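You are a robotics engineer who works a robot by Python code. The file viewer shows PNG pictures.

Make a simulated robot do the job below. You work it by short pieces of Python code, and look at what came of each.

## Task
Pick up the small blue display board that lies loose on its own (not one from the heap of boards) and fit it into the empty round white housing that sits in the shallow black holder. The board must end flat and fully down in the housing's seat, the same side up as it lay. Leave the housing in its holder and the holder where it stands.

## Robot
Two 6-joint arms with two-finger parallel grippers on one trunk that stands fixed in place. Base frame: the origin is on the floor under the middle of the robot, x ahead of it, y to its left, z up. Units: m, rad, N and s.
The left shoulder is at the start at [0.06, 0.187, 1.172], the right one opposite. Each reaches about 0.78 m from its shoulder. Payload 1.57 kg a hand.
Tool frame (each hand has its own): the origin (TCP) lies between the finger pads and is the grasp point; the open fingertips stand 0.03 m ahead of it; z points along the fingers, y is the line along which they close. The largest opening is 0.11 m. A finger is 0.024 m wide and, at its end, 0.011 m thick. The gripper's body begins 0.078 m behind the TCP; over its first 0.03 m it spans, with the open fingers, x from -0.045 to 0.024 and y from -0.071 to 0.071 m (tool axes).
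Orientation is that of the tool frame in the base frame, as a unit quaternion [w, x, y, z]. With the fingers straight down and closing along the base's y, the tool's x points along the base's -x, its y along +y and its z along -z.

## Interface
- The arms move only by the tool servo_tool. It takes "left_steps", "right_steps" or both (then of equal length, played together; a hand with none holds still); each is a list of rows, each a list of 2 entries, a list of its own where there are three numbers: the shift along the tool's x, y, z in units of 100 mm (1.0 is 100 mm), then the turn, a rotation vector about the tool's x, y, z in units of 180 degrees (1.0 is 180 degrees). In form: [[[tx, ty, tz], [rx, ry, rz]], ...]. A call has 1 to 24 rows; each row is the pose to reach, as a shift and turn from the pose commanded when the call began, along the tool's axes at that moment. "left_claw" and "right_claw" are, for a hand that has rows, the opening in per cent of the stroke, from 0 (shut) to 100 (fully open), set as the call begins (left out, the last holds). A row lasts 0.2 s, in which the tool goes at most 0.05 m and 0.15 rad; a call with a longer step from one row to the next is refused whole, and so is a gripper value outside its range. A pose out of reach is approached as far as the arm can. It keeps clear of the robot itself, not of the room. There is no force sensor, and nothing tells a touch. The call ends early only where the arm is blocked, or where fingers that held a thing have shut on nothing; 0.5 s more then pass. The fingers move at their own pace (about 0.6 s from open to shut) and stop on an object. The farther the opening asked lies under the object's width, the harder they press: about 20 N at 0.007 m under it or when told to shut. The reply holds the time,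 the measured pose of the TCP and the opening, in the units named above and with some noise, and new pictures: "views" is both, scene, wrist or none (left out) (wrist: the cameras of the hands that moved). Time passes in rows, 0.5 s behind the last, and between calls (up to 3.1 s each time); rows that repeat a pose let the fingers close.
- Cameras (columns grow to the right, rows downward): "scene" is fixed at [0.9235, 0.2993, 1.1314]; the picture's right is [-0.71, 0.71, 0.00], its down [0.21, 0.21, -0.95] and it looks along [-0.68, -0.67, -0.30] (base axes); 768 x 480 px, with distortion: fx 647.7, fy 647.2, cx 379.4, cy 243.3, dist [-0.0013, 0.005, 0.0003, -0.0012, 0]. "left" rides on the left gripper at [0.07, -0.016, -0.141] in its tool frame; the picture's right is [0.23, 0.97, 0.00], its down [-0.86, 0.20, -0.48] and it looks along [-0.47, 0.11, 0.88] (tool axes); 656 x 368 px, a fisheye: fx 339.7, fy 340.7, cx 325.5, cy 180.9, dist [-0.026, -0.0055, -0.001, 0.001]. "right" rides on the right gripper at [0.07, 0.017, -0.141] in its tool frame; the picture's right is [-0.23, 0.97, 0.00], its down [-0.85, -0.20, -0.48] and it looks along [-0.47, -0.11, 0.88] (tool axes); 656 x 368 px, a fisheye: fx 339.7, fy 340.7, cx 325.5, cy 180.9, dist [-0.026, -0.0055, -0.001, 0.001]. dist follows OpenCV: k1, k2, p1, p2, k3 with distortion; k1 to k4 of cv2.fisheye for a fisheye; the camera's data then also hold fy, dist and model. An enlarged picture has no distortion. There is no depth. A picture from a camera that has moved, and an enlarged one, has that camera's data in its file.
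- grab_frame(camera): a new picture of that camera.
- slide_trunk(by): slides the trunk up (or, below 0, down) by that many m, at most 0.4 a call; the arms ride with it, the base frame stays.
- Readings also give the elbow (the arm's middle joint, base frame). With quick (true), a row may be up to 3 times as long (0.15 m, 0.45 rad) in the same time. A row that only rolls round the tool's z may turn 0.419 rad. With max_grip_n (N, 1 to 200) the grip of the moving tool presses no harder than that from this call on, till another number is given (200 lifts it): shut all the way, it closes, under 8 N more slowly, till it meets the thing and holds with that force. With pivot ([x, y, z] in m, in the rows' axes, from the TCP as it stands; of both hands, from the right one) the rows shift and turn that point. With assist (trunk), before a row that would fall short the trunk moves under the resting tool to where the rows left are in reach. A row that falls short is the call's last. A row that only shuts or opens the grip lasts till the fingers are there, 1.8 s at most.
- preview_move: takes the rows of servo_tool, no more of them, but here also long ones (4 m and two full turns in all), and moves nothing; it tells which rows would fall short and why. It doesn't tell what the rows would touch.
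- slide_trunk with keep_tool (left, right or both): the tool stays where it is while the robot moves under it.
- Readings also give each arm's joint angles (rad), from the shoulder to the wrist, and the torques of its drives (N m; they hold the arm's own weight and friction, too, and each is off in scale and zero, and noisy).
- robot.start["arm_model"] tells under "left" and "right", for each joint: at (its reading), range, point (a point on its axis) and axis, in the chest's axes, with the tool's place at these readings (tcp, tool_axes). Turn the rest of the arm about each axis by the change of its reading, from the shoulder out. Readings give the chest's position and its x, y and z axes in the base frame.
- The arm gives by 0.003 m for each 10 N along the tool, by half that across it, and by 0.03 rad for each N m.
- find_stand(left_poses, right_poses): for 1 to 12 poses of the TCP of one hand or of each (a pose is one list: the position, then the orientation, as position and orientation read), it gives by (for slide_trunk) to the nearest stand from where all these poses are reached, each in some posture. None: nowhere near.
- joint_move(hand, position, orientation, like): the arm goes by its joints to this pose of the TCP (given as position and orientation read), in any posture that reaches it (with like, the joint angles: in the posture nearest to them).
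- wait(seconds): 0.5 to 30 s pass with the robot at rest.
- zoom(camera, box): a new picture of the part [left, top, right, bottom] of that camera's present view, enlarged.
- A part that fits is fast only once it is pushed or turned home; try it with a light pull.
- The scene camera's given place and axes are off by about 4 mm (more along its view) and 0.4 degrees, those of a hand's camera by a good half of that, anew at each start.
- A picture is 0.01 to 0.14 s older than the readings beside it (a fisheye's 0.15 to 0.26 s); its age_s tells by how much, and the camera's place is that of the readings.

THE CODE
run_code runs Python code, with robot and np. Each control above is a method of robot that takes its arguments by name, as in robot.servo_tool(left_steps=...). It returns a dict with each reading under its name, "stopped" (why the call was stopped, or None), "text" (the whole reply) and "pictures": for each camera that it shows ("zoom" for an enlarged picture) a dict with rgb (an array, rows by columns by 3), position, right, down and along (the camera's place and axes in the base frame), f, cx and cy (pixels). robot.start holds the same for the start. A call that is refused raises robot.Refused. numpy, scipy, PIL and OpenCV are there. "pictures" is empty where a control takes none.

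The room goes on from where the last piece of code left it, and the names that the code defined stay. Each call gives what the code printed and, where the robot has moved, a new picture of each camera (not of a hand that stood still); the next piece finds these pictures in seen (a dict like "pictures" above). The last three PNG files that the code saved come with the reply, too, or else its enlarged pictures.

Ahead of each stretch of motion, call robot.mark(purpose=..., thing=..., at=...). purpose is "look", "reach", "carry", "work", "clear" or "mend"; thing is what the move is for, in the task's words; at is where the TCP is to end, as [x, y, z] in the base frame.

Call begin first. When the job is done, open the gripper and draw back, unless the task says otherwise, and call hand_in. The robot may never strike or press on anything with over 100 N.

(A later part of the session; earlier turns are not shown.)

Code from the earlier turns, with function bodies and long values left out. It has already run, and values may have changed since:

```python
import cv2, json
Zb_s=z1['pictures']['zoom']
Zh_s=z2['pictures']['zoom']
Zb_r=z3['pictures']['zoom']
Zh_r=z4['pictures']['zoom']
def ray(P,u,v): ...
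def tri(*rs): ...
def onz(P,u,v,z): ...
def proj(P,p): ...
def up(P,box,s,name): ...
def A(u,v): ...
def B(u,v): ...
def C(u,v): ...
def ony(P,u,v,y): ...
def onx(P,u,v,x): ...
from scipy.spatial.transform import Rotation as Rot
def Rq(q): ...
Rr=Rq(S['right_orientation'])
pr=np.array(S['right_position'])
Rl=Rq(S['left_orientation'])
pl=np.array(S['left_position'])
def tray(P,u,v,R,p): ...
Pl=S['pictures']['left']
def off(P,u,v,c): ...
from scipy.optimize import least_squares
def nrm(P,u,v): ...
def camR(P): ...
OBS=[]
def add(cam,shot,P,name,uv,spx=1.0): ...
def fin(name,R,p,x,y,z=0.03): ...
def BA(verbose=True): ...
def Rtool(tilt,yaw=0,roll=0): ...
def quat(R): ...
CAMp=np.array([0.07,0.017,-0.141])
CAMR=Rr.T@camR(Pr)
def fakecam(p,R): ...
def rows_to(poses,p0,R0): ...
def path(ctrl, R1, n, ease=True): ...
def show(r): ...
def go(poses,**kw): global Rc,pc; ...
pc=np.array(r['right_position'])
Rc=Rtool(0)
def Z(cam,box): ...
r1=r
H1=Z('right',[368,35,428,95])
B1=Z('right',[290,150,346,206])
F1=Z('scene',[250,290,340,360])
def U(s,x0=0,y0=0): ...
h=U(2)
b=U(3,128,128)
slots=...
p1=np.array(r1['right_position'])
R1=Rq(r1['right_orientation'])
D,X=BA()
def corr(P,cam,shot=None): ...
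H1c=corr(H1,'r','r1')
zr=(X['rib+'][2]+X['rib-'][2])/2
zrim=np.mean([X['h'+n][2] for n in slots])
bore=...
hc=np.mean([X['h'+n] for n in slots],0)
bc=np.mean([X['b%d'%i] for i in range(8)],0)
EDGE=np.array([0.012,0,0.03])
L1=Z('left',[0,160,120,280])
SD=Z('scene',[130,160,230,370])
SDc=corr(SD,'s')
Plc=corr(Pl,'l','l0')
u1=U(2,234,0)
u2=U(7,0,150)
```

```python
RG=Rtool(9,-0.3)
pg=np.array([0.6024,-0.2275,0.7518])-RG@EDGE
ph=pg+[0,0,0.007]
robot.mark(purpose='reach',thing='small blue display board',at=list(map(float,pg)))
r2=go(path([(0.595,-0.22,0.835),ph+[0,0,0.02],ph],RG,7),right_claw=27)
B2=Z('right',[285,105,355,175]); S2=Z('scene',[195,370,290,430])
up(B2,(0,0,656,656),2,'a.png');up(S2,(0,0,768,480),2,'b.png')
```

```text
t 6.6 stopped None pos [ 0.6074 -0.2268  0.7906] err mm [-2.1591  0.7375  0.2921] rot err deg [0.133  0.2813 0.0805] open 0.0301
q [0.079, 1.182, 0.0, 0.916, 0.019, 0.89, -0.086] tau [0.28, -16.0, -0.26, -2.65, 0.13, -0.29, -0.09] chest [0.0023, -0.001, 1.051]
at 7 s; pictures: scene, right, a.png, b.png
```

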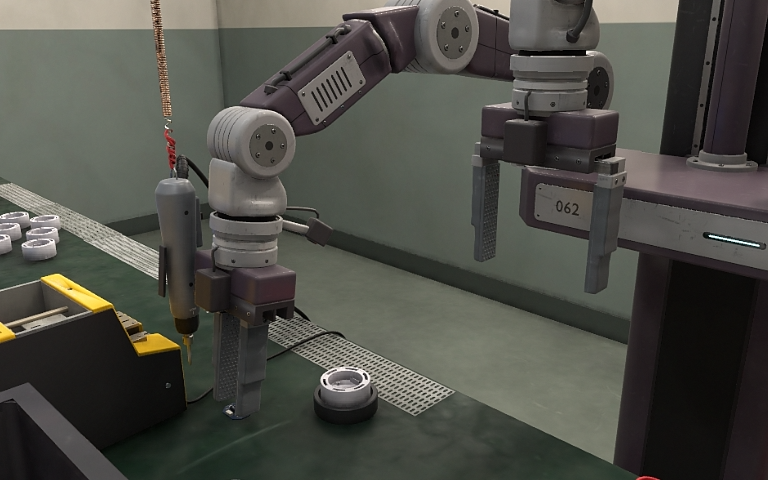

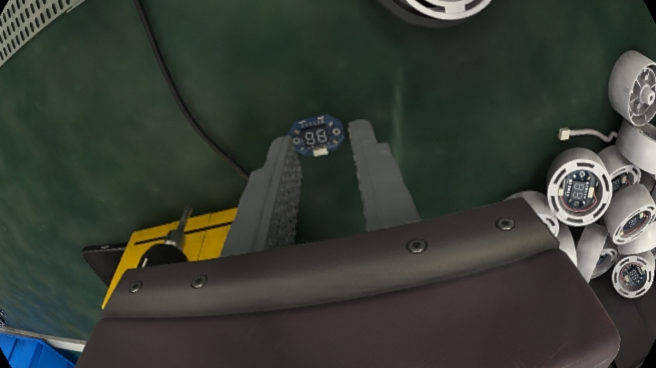

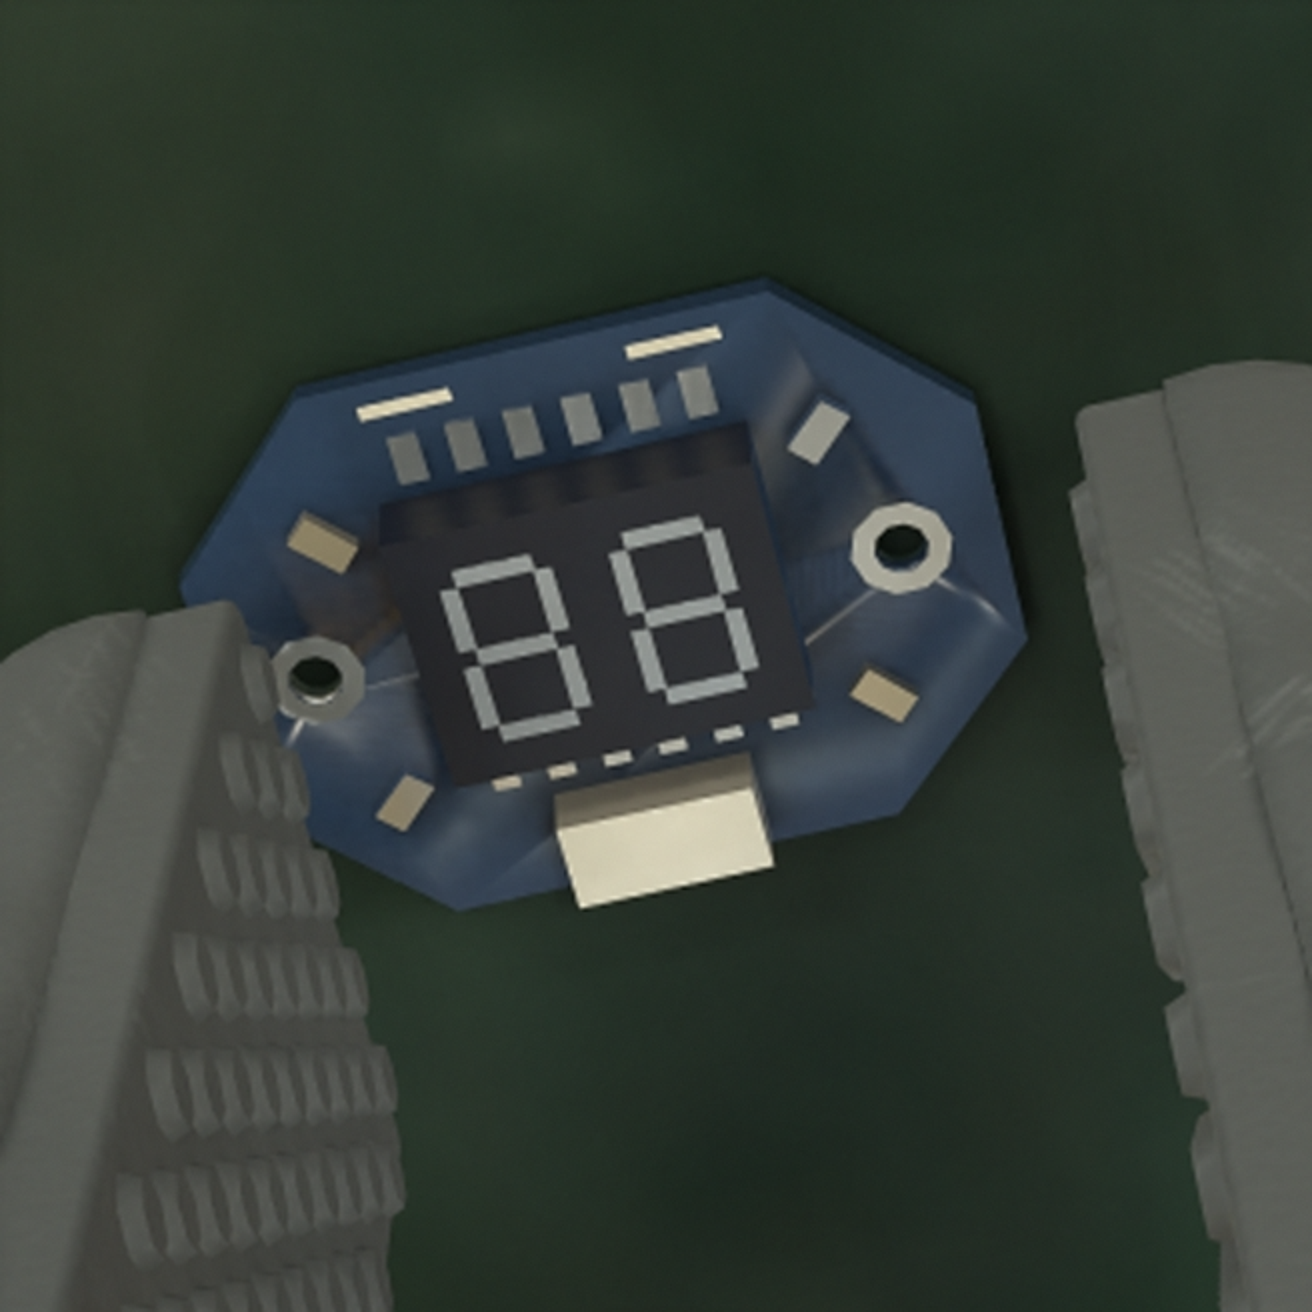

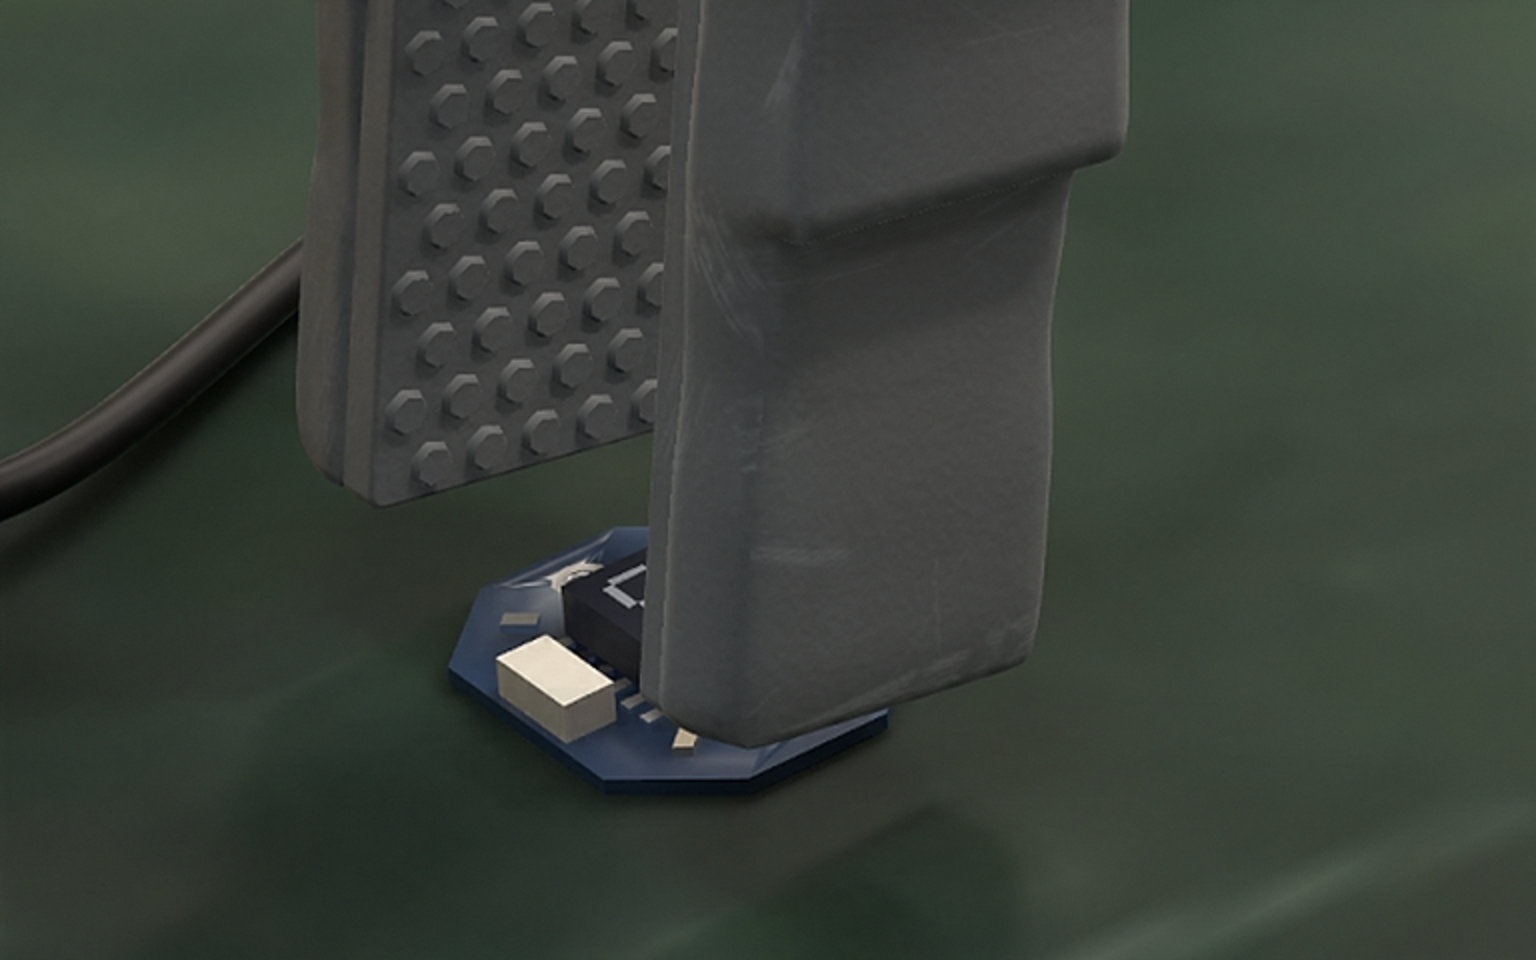

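```python
print(B2['position'],B2['f'],B2['age_s'])
o2={'b0':(765,291),'b1':(976,403),'b2':(1027,638),'b3':(899,814),'b4':(458,911),'b6':(179,585),'b7':(296,398),'c0':(754,786),'c1':(774,865),'c2':(581,909),'c3':(557,829),'o+':(902,548),'o-':(317,680),'m+':(673,342),'m-':(405,404),'d0':(753,463),'d3':(380,546)}
for n,uv in o2.items(): add('r','r2',B2,n,h(*uv),1.0)
D,X=BA(False);print(D)
bc=np.mean([X['b%d'%i] for i in range(8)],0);hc=np.mean([X['h'+n] for n in slots],0);print(bc,hc)
B2c=corr(B2,'r','r2');S2c=corr(S2,'s')
R2=camR(B2)@CAMR.T
print('rot',np.degrees(Rot.from_matrix(R2@RG.T).as_rotvec()))
def fit_tip(obs,R):
    rs=[]
    for P,uv,q in obs:
        o,d=ray(P,*uv);rs.append((o-R@np.array(q),d))
    return tri(*rs)
w=0.015
pt,e=fit_tip([(B2c,h(235,598),(0.0118,-w,0.03)),(B2c,h(1074,409),(0.0118,w,0.03)),(S2c,h(374,510),(-0.0118,-w,0.03)),(S2c,h(639,695),(-0.0118,w,0.03))],R2)
print(pt,e,'cmd',pc,'edge rel board mm',(pt+R2@np.array([0.0118,0,0.03])-bc)*1000)
print('tcp from cam reading',B2['position']-R2@CAMp)
```

```text
[ 0.5174 -0.2112  0.9191] 2447.2 0.219
{'s': array([-0.0033,  0.0008,  0.0011, -0.0101,  0.0003,  0.0071]), 'r': array([-0.0002, -0.001 , -0.    , -0.0013,  0.0008,  0.0039]), 'l': array([-0.0001,  0.0004, -0.0009, -0.0005,  0.0002,  0.0013]), 'l0': array([-0.    ,  0.    , -0.    , -0.    ,  0.    ,  0.0001]), 'r0': array([ 0.0001,  0.0003, -0.0002, -0.0004,  0.0003,  0.0008]), 'r1': array([-0.0007, -0.0006,  0.001 ,  0.0005, -0.0007, -0.0004]), 'r2': array([ 0.0006,  0.0002, -0.0009, -0.0002,  0.0006, -0.0001])}
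[ 0.61   -0.2308  0.7507] [ 0.5237 -0.1553  0.7827]
rot [0.3161 0.3759 0.2677]
[ 0.6085 -0.2272  0.7906] [0.0008793613147028855, 0.0008586538508972712, 0.00038820124705356556, 0.0004051273643907646] cmd [ 0.6096 -0.2275  0.7903] edge rel board mm [-8.6742  3.6952  8.5313]
tcp from cam reading [ 0.6077 -0.2275  0.7901]
at 7 s; pictures: none, as the robot has not moved
```

```python
e_=0.0008
fin('L1',Rl,pl,-0.0116,-0.055-e_);fin('L2',Rl,pl,0.0116,-0.055-e_);fin('L3',Rl,pl,-0.0116,0.055+e_)
fin('R1',Rr,pr,-0.0116,-0.055-e_);fin('R2',Rr,pr,0.0116,-0.055-e_);fin('R3',Rr,pr,-0.0116,0.055+e_);fin('R4',Rr,pr,0.0116,0.055+e_)
fin('W1',R1,p1,-0.0116,-0.023-e_);fin('W2',R1,p1,0.0116,-0.023-e_);fin('W3',R1,p1,-0.0116,0.023+e_)
OBS=[o for o in OBS if not ((o[0]=='r' and o[3]=='R3') or (o[0]=='l' and o[3]=='L1') or (o[0]=='r' and o[3]=='R1'))]
p2=(np.array(r2['right_position'])+B2['position']-R2@CAMp)/2;w=0.0158
fin('V1',R2,p2,-0.0116,-w);fin('V2',R2,p2,0.0116,-w);fin('V3',R2,p2,-0.0116,w);fin('V4',R2,p2,0.0116,w)
add('s',None,S2,'V1',h(374,510),2);add('s',None,S2,'V3',h(639,695),2);add('r','r2',B2,'V2',h(235,598),2);add('r','r2',B2,'V4',h(1074,409),2)
D,X=BA(False);print(D)
bc=np.mean([X['b%d'%i] for i in range(8)],0);hc=np.mean([X['h'+n] for n in slots],0);print(bc,hc)
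B2c=corr(B2,'r','r2');S2c=corr(S2,'s')
pt,e=fit_tip([(B2c,h(235,598),(0.0116,-w,0.03)),(B2c,h(1074,409),(0.0116,w,0.03)),(S2c,h(374,510),(-0.0116,-w,0.03)),(S2c,h(639,695),(-0.0116,w,0.03))],R2)
print(pt,e,'cmd',pc,'edge rel board mm',(pt+R2@np.array([0.0116,0,0.03])-bc)*1000)
print('cam in tool',R2.T@(B2c['position']-pt))
print({n:((X[n]-bc)*1000).round(2) for n in X if n[0] in 'bcdom'})
```

```text
{'s': array([-0.0028,  0.001 ,  0.0016, -0.0097, -0.0003,  0.0059]), 'r': array([-0.0003, -0.0011, -0.0002, -0.    ,  0.0006,  0.0033]), 'l': array([-0.0003, -0.0004, -0.    , -0.0004,  0.0003,  0.0008]), 'l0': array([-0.    , -0.    , -0.    , -0.    ,  0.    ,  0.0001]), 'r0': array([ 0.0001,  0.0004, -0.0003, -0.0006,  0.0002,  0.0009]), 'r1': array([-0.0007, -0.0006,  0.0011,  0.0006, -0.0007, -0.0005]), 'r2': array([ 0.0006,  0.0001, -0.0009, -0.    ,  0.0005, -0.0001])}
[ 0.6094 -0.2308  0.7505] [ 0.5231 -0.1553  0.7827]
[ 0.608  -0.2274  0.7902] [0.00014353828419269785, 0.00022227736764609903, 4.088168826659885e-06, 0.0003034168180351932] cmd [ 0.6096 -0.2275  0.7903] edge rel board mm [-8.4468  3.5495  8.3012]
cam in tool [ 0.0715  0.0174 -0.1414]
{'b0': array([-11.85,   9.2 ,  -0.06]), 'b1': array([-5.25, 15.94, -0.08]), 'b2': array([ 5.24, 15.86,  0.07]), 'b3': array([12.01,  9.23, -0.01]), 'b4': array([11.96, -9.3 ,  0.  ]), 'b5': array([  5.24, -15.91,   0.06]), 'b6': array([ -5.34, -15.86,   0.02]), 'b7': array([-12.02,  -9.16,   0.01]), 'c0': array([7.52, 4.02, 2.84]), 'c1': array([11.29,  4.02,  2.82]), 'c2': array([11.35, -4.03,  2.84]), 'c3': array([ 7.52, -4.03,  2.82]), 'd0': array([-6.77,  7.35,  3.51]), 'd1': array([4.15, 7.22, 3.47]), 'd2': array([ 4.1 , -7.31,  3.51]), 'd3': array([-6.86, -7.27,  3.41]), 'm+': array([-10.7 ,   5.29,   0.06]), 'm-': array([-10.75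,  -5.24,   0.1 ]), 'o+': array([ 0.05, 11.88,  0.1 ]), 'o-': array([ -0.  , -11.88,   0.09])}
at 7 s; pictures: none, as the robot has not moved
```

```python
r3=go(path([pc+[0.0003,-0.001,-0.0076]],RG,3))
B3=Z('right',[285,100,355,170]); S3=Z('scene',[195,370,290,430])
up(B3,(0,0,656,656),2,'a.png');up(S3,(0,0,768,480),2,'b.png')
```

```text
t 7.5 stopped None pos [ 0.6085 -0.2274  0.784 ] err mm [-1.3591  1.1375  1.2921] rot err deg [0.124  0.2814 0.1947] open 0.0301
q [0.079, 1.197, 0.0, 0.911, 0.019, 0.88, -0.087] tau [-0.37, -15.46, -0.05, -2.77, -0.02, -0.24, -0.01] chest [0.0023, -0.001, 1.051]
at 8 s; pictures: scene, right, a.png, b.png
```

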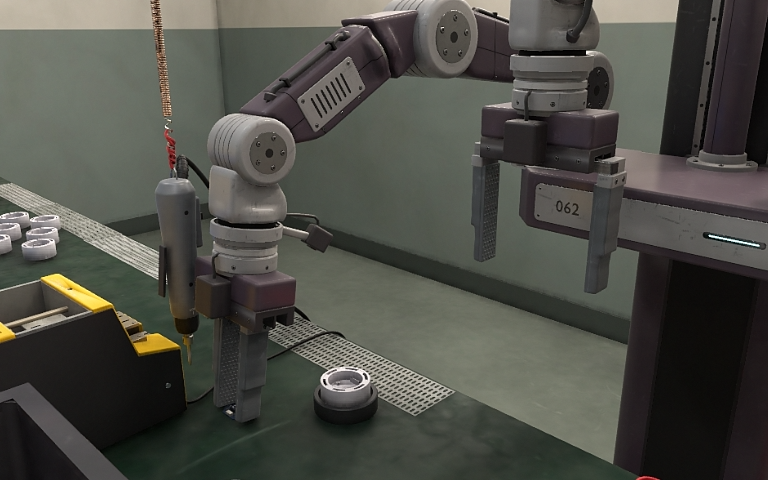

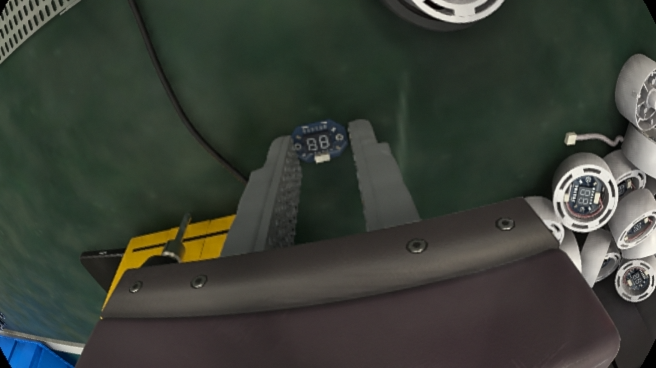

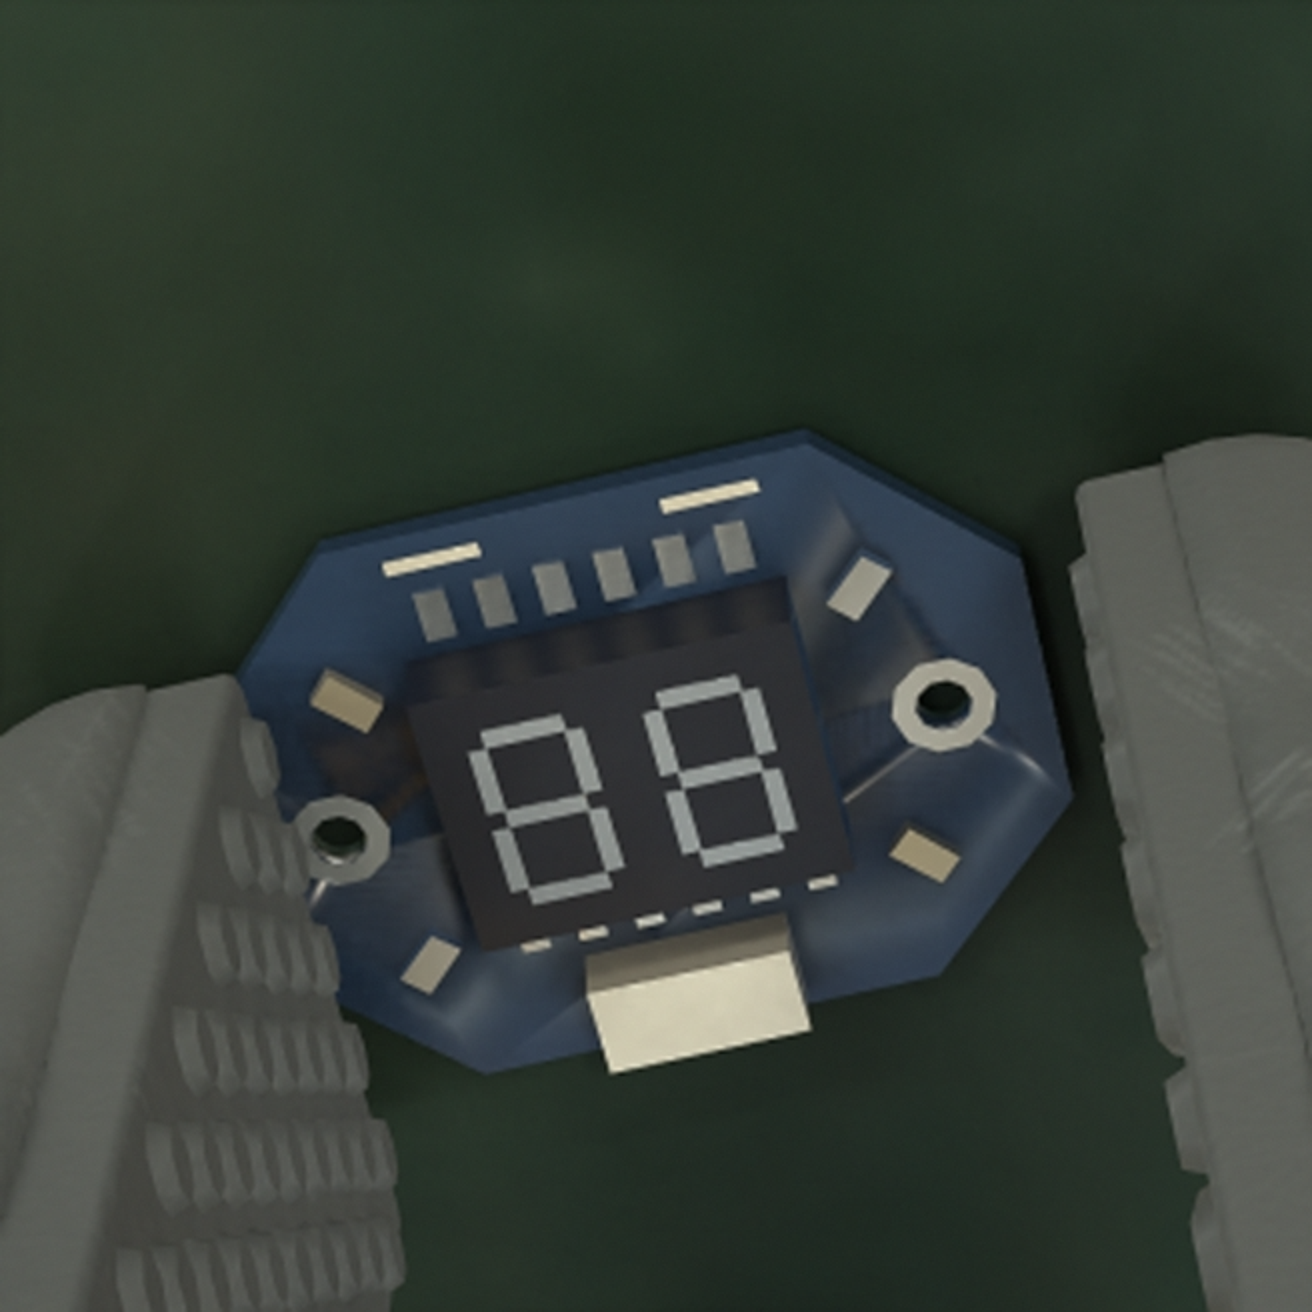

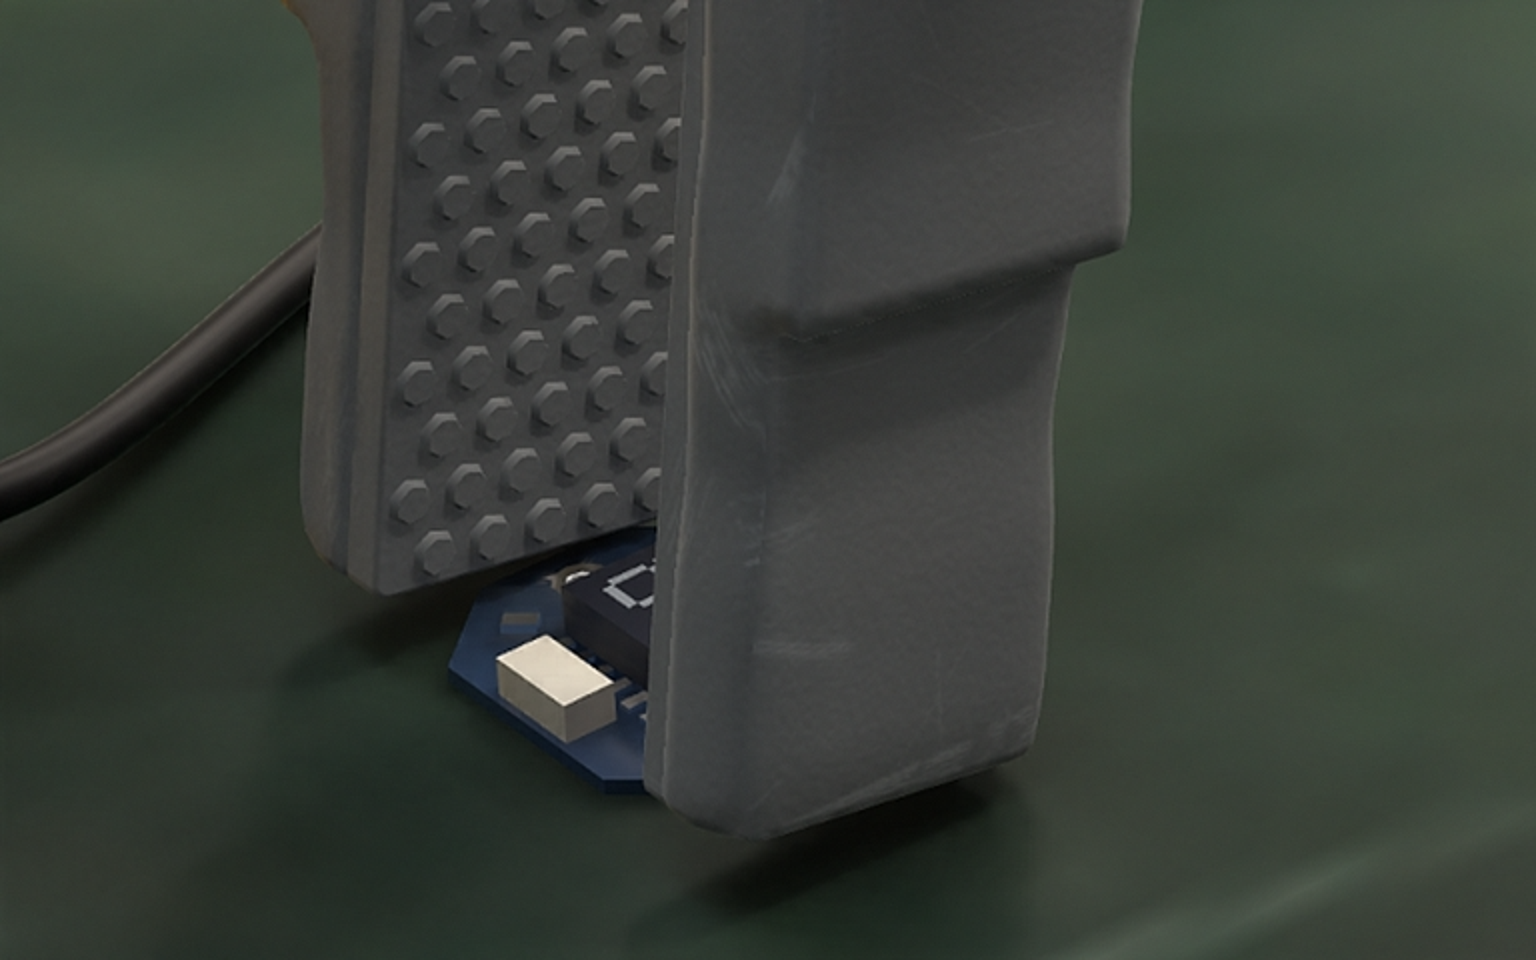

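```python
def locate(P,obs,XX=None):
    # camera pose from known world points, rotation held near the reading
    XX=XX or X;P0=corr(P,'r');R=camR(P0);p=P0['position']
    def mk(d):
        M=R@cv2.Rodrigues(d[3:])[0];Q=dict(P0);Q.update(position=p+d[:3],right=M[:,0],down=M[:,1],along=M[:,2]);return Q
    def res(d):
        Q=mk(d);return np.r_[np.ravel([(proj(Q,XX[n])-h(*uv))/0.8 for n,uv in obs.items()]),d[:3]/0.001,d[3:]/0.0012]
    s=least_squares(res,np.zeros(6),x_scale=1e-3);print('locate',s.x,2*s.cost);return mk(s.x)
B3c=locate(B3,{'b0':(805,443),'b1':(1020,558),'b2':(1072,796),'b3':(941,975),'b4':(485,1075),'b7':(321,553),'c0':(791,950),'c1':(812,1029),'c2':(611,1074),'c3':(587,993),'o+':(944,705),'m+':(709,496),'m-':(432,559)})
S3c=corr(S3,'s');R3=camR(B3)@CAMR.T
pt,e=fit_tip([(B3c,h(235,672),(0.0116,-w,0.03)),(B3c,h(1075,483),(0.0116,w,0.03)),(S3c,h(379,599),(-0.0116,-w,0.03)),(S3c,h(643,789),(-0.0116,w,0.03))],R3)
print(pt,e,'cmd',pc,'edge rel board mm',(pt+R3@np.array([0.0116,0,0.03])-bc)*1000)
print('tcp from cam reading',B3['position']-R3@CAMp)
```

```text
locate [-0.0017 -0.0015  0.      0.0003 -0.0007  0.0004] 9.032093493886498
[ 0.6079 -0.2284  0.783 ] [0.00019080331759077057, 0.00014522242314704648, 0.00019514481952980392, 0.00014602557082116498] cmd [ 0.6099 -0.2285  0.7827] edge rel board mm [-8.5294  2.5488  1.1071]
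tcp from cam reading [ 0.609  -0.2264  0.7841]
at 8 s; pictures: none, as the robot has not moved
```

```python
r4=go([(pc+[0.0005,0,-0.0007],RG)])
r4=go([(pc,RG)],right_claw=0,max_grip_n=5)
print(r4['text'][:200])
B4=Z('right',[285,100,355,170]); S4=Z('scene',[195,370,290,430])
up(B4,(0,0,656,656),2,'a.png');up(S4,(0,0,768,480),2,'b.png')
```

```text
t 8.0 stopped None pos [ 0.609  -0.2275  0.7836] err mm [-1.3591  1.0375  1.5921] rot err deg [0.133  0.2813 0.0805] open 0.03
q [0.079, 1.203, 0.0, 0.901, 0.019, 0.885, -0.087] tau [0.63, -14.96, -0.12, -2.76, -0.17, -0.26, -0.03] chest [0.002, -0.0009, 1.051]
t 9.5 stopped None pos [ 0.609  -0.2275  0.7836] err mm [-1.3591  1.0375  1.5921] rot err deg [0.0097 0.2817 0.1857] open 0.0141
q [0.077, 1.203, 0.0, 0.902, 0.014, 0.883, -0.082] tau [-0.29, -15.42, 0.02, -3.09, 0.06, -0.35, 0.02] chest [0.0023, -0.001, 1.051]
time: 9.5
left_position: [0.4075, -0.0072, 0.94]
left_orientation: [-0.001, -0.001, 1.0, 0.002]
left_opening: 0.1099
left_joint angles: [-0.511, 0.494, 0.0, 1.63, 0.0, 1.018, 0.511]
left_joint torques
at 10 s; pictures: scene, right, a.png, b.png
```

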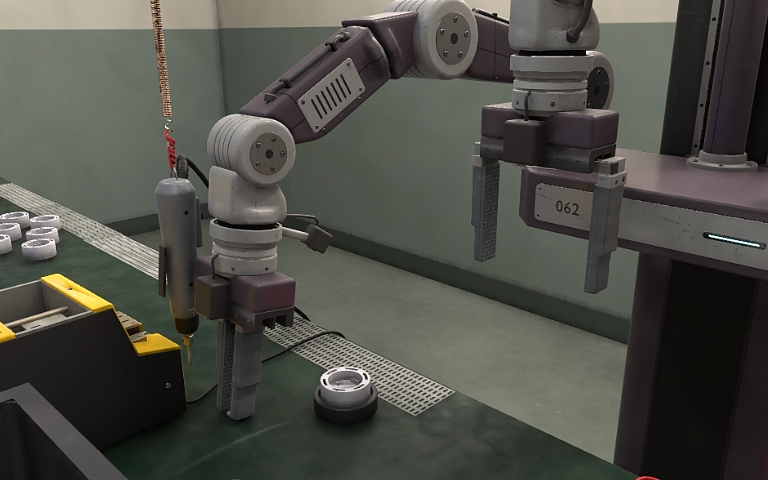

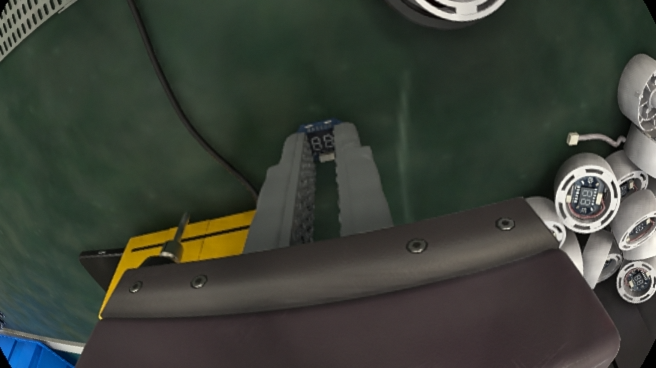

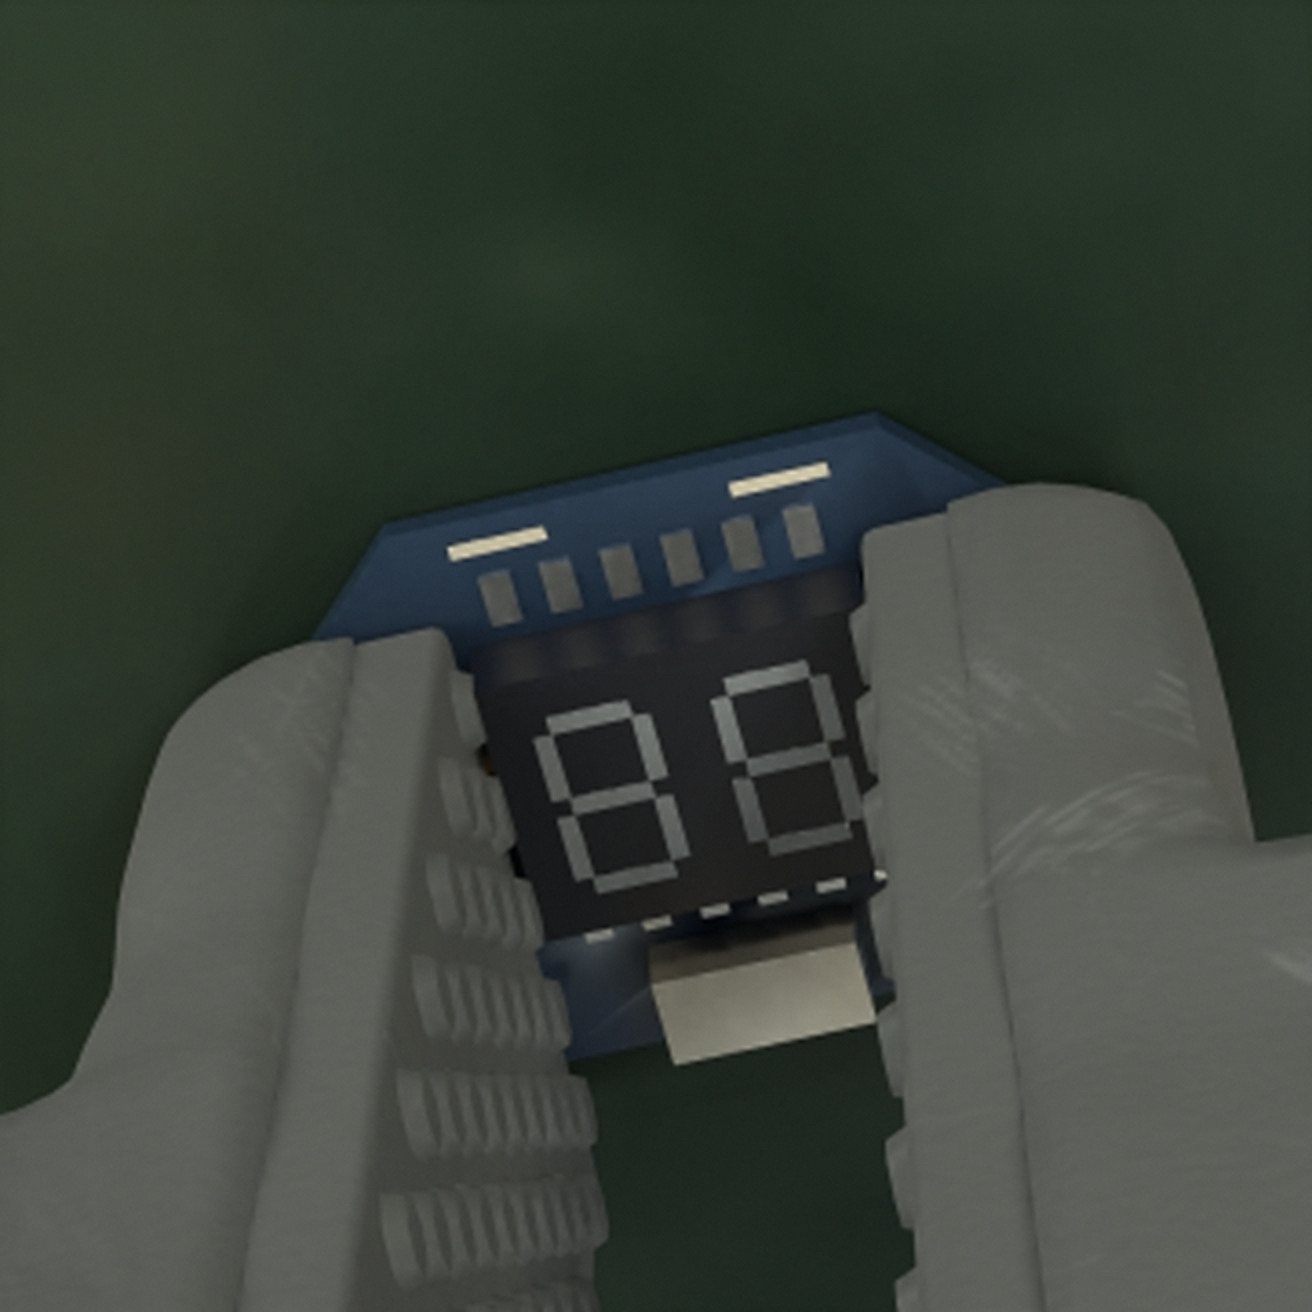

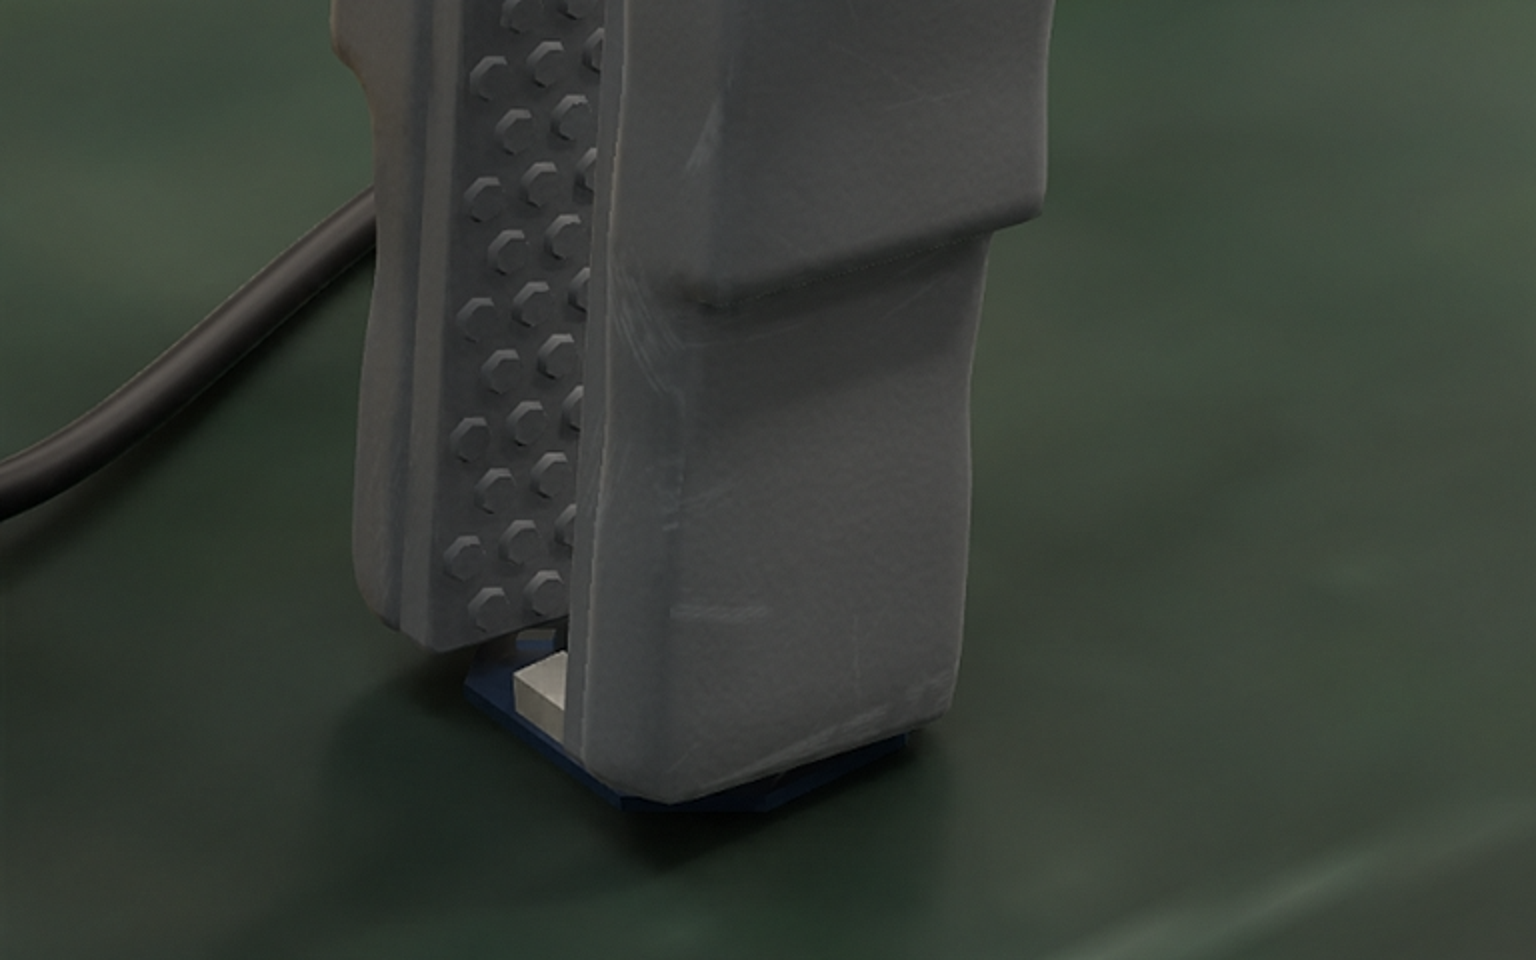

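```python
p_pick=pc.copy()
tg=pc+np.array([-0.0875,0.0728,0.0395])
robot.mark(purpose='carry',thing='small blue display board',at=list(map(float,tg-[0,0,0.007])))
W=path([pc+[0,0.003,0.055],tg+[0.008,-0.008,0.03],tg],RG,12)
print([((p-tg)*1000).round() for p,_ in W])
r5=go(W)
B5=Z('right',[285,100,355,170]); B5w=Z('right',[265,80,375,190]); S5=Z('scene',[300,345,395,405])
up(B5,(0,0,656,656),2,'a.png');up(B5w,(0,0,656,656),2,'b.png');up(S5,(0,0,768,480),2,'c.png')
```

```text
[array([ 87., -72., -33.]), array([ 85., -70., -23.]), array([ 80., -66., -13.]), array([ 72., -58.,  -2.]), array([ 60., -49.,   6.]), array([ 47., -38.,  12.]), array([ 33., -27.,  15.]), array([ 21., -17.,  15.]), array([ 11., -10.,  12.]), array([ 5., -4.,  8.]), array([ 1., -1.,  4.]), array([0., 0., 0.])]
t 12.2 stopped None pos [ 0.5224 -0.1532  0.8213] err mm [-0.4591  2.5375 -0.2079] rot err deg [-0.1048  0.1677  0.1768] open 0.0141
q [-0.08, 0.806, 0.0, 1.592, -0.026, 0.59, 0.103] tau [-0.37, -12.86, 0.14, -2.63, -0.04, -0.27, -0.03] chest [0.002, -0.0008, 1.051]
at 12 s; pictures: scene, right, a.png, b.png, c.png
```

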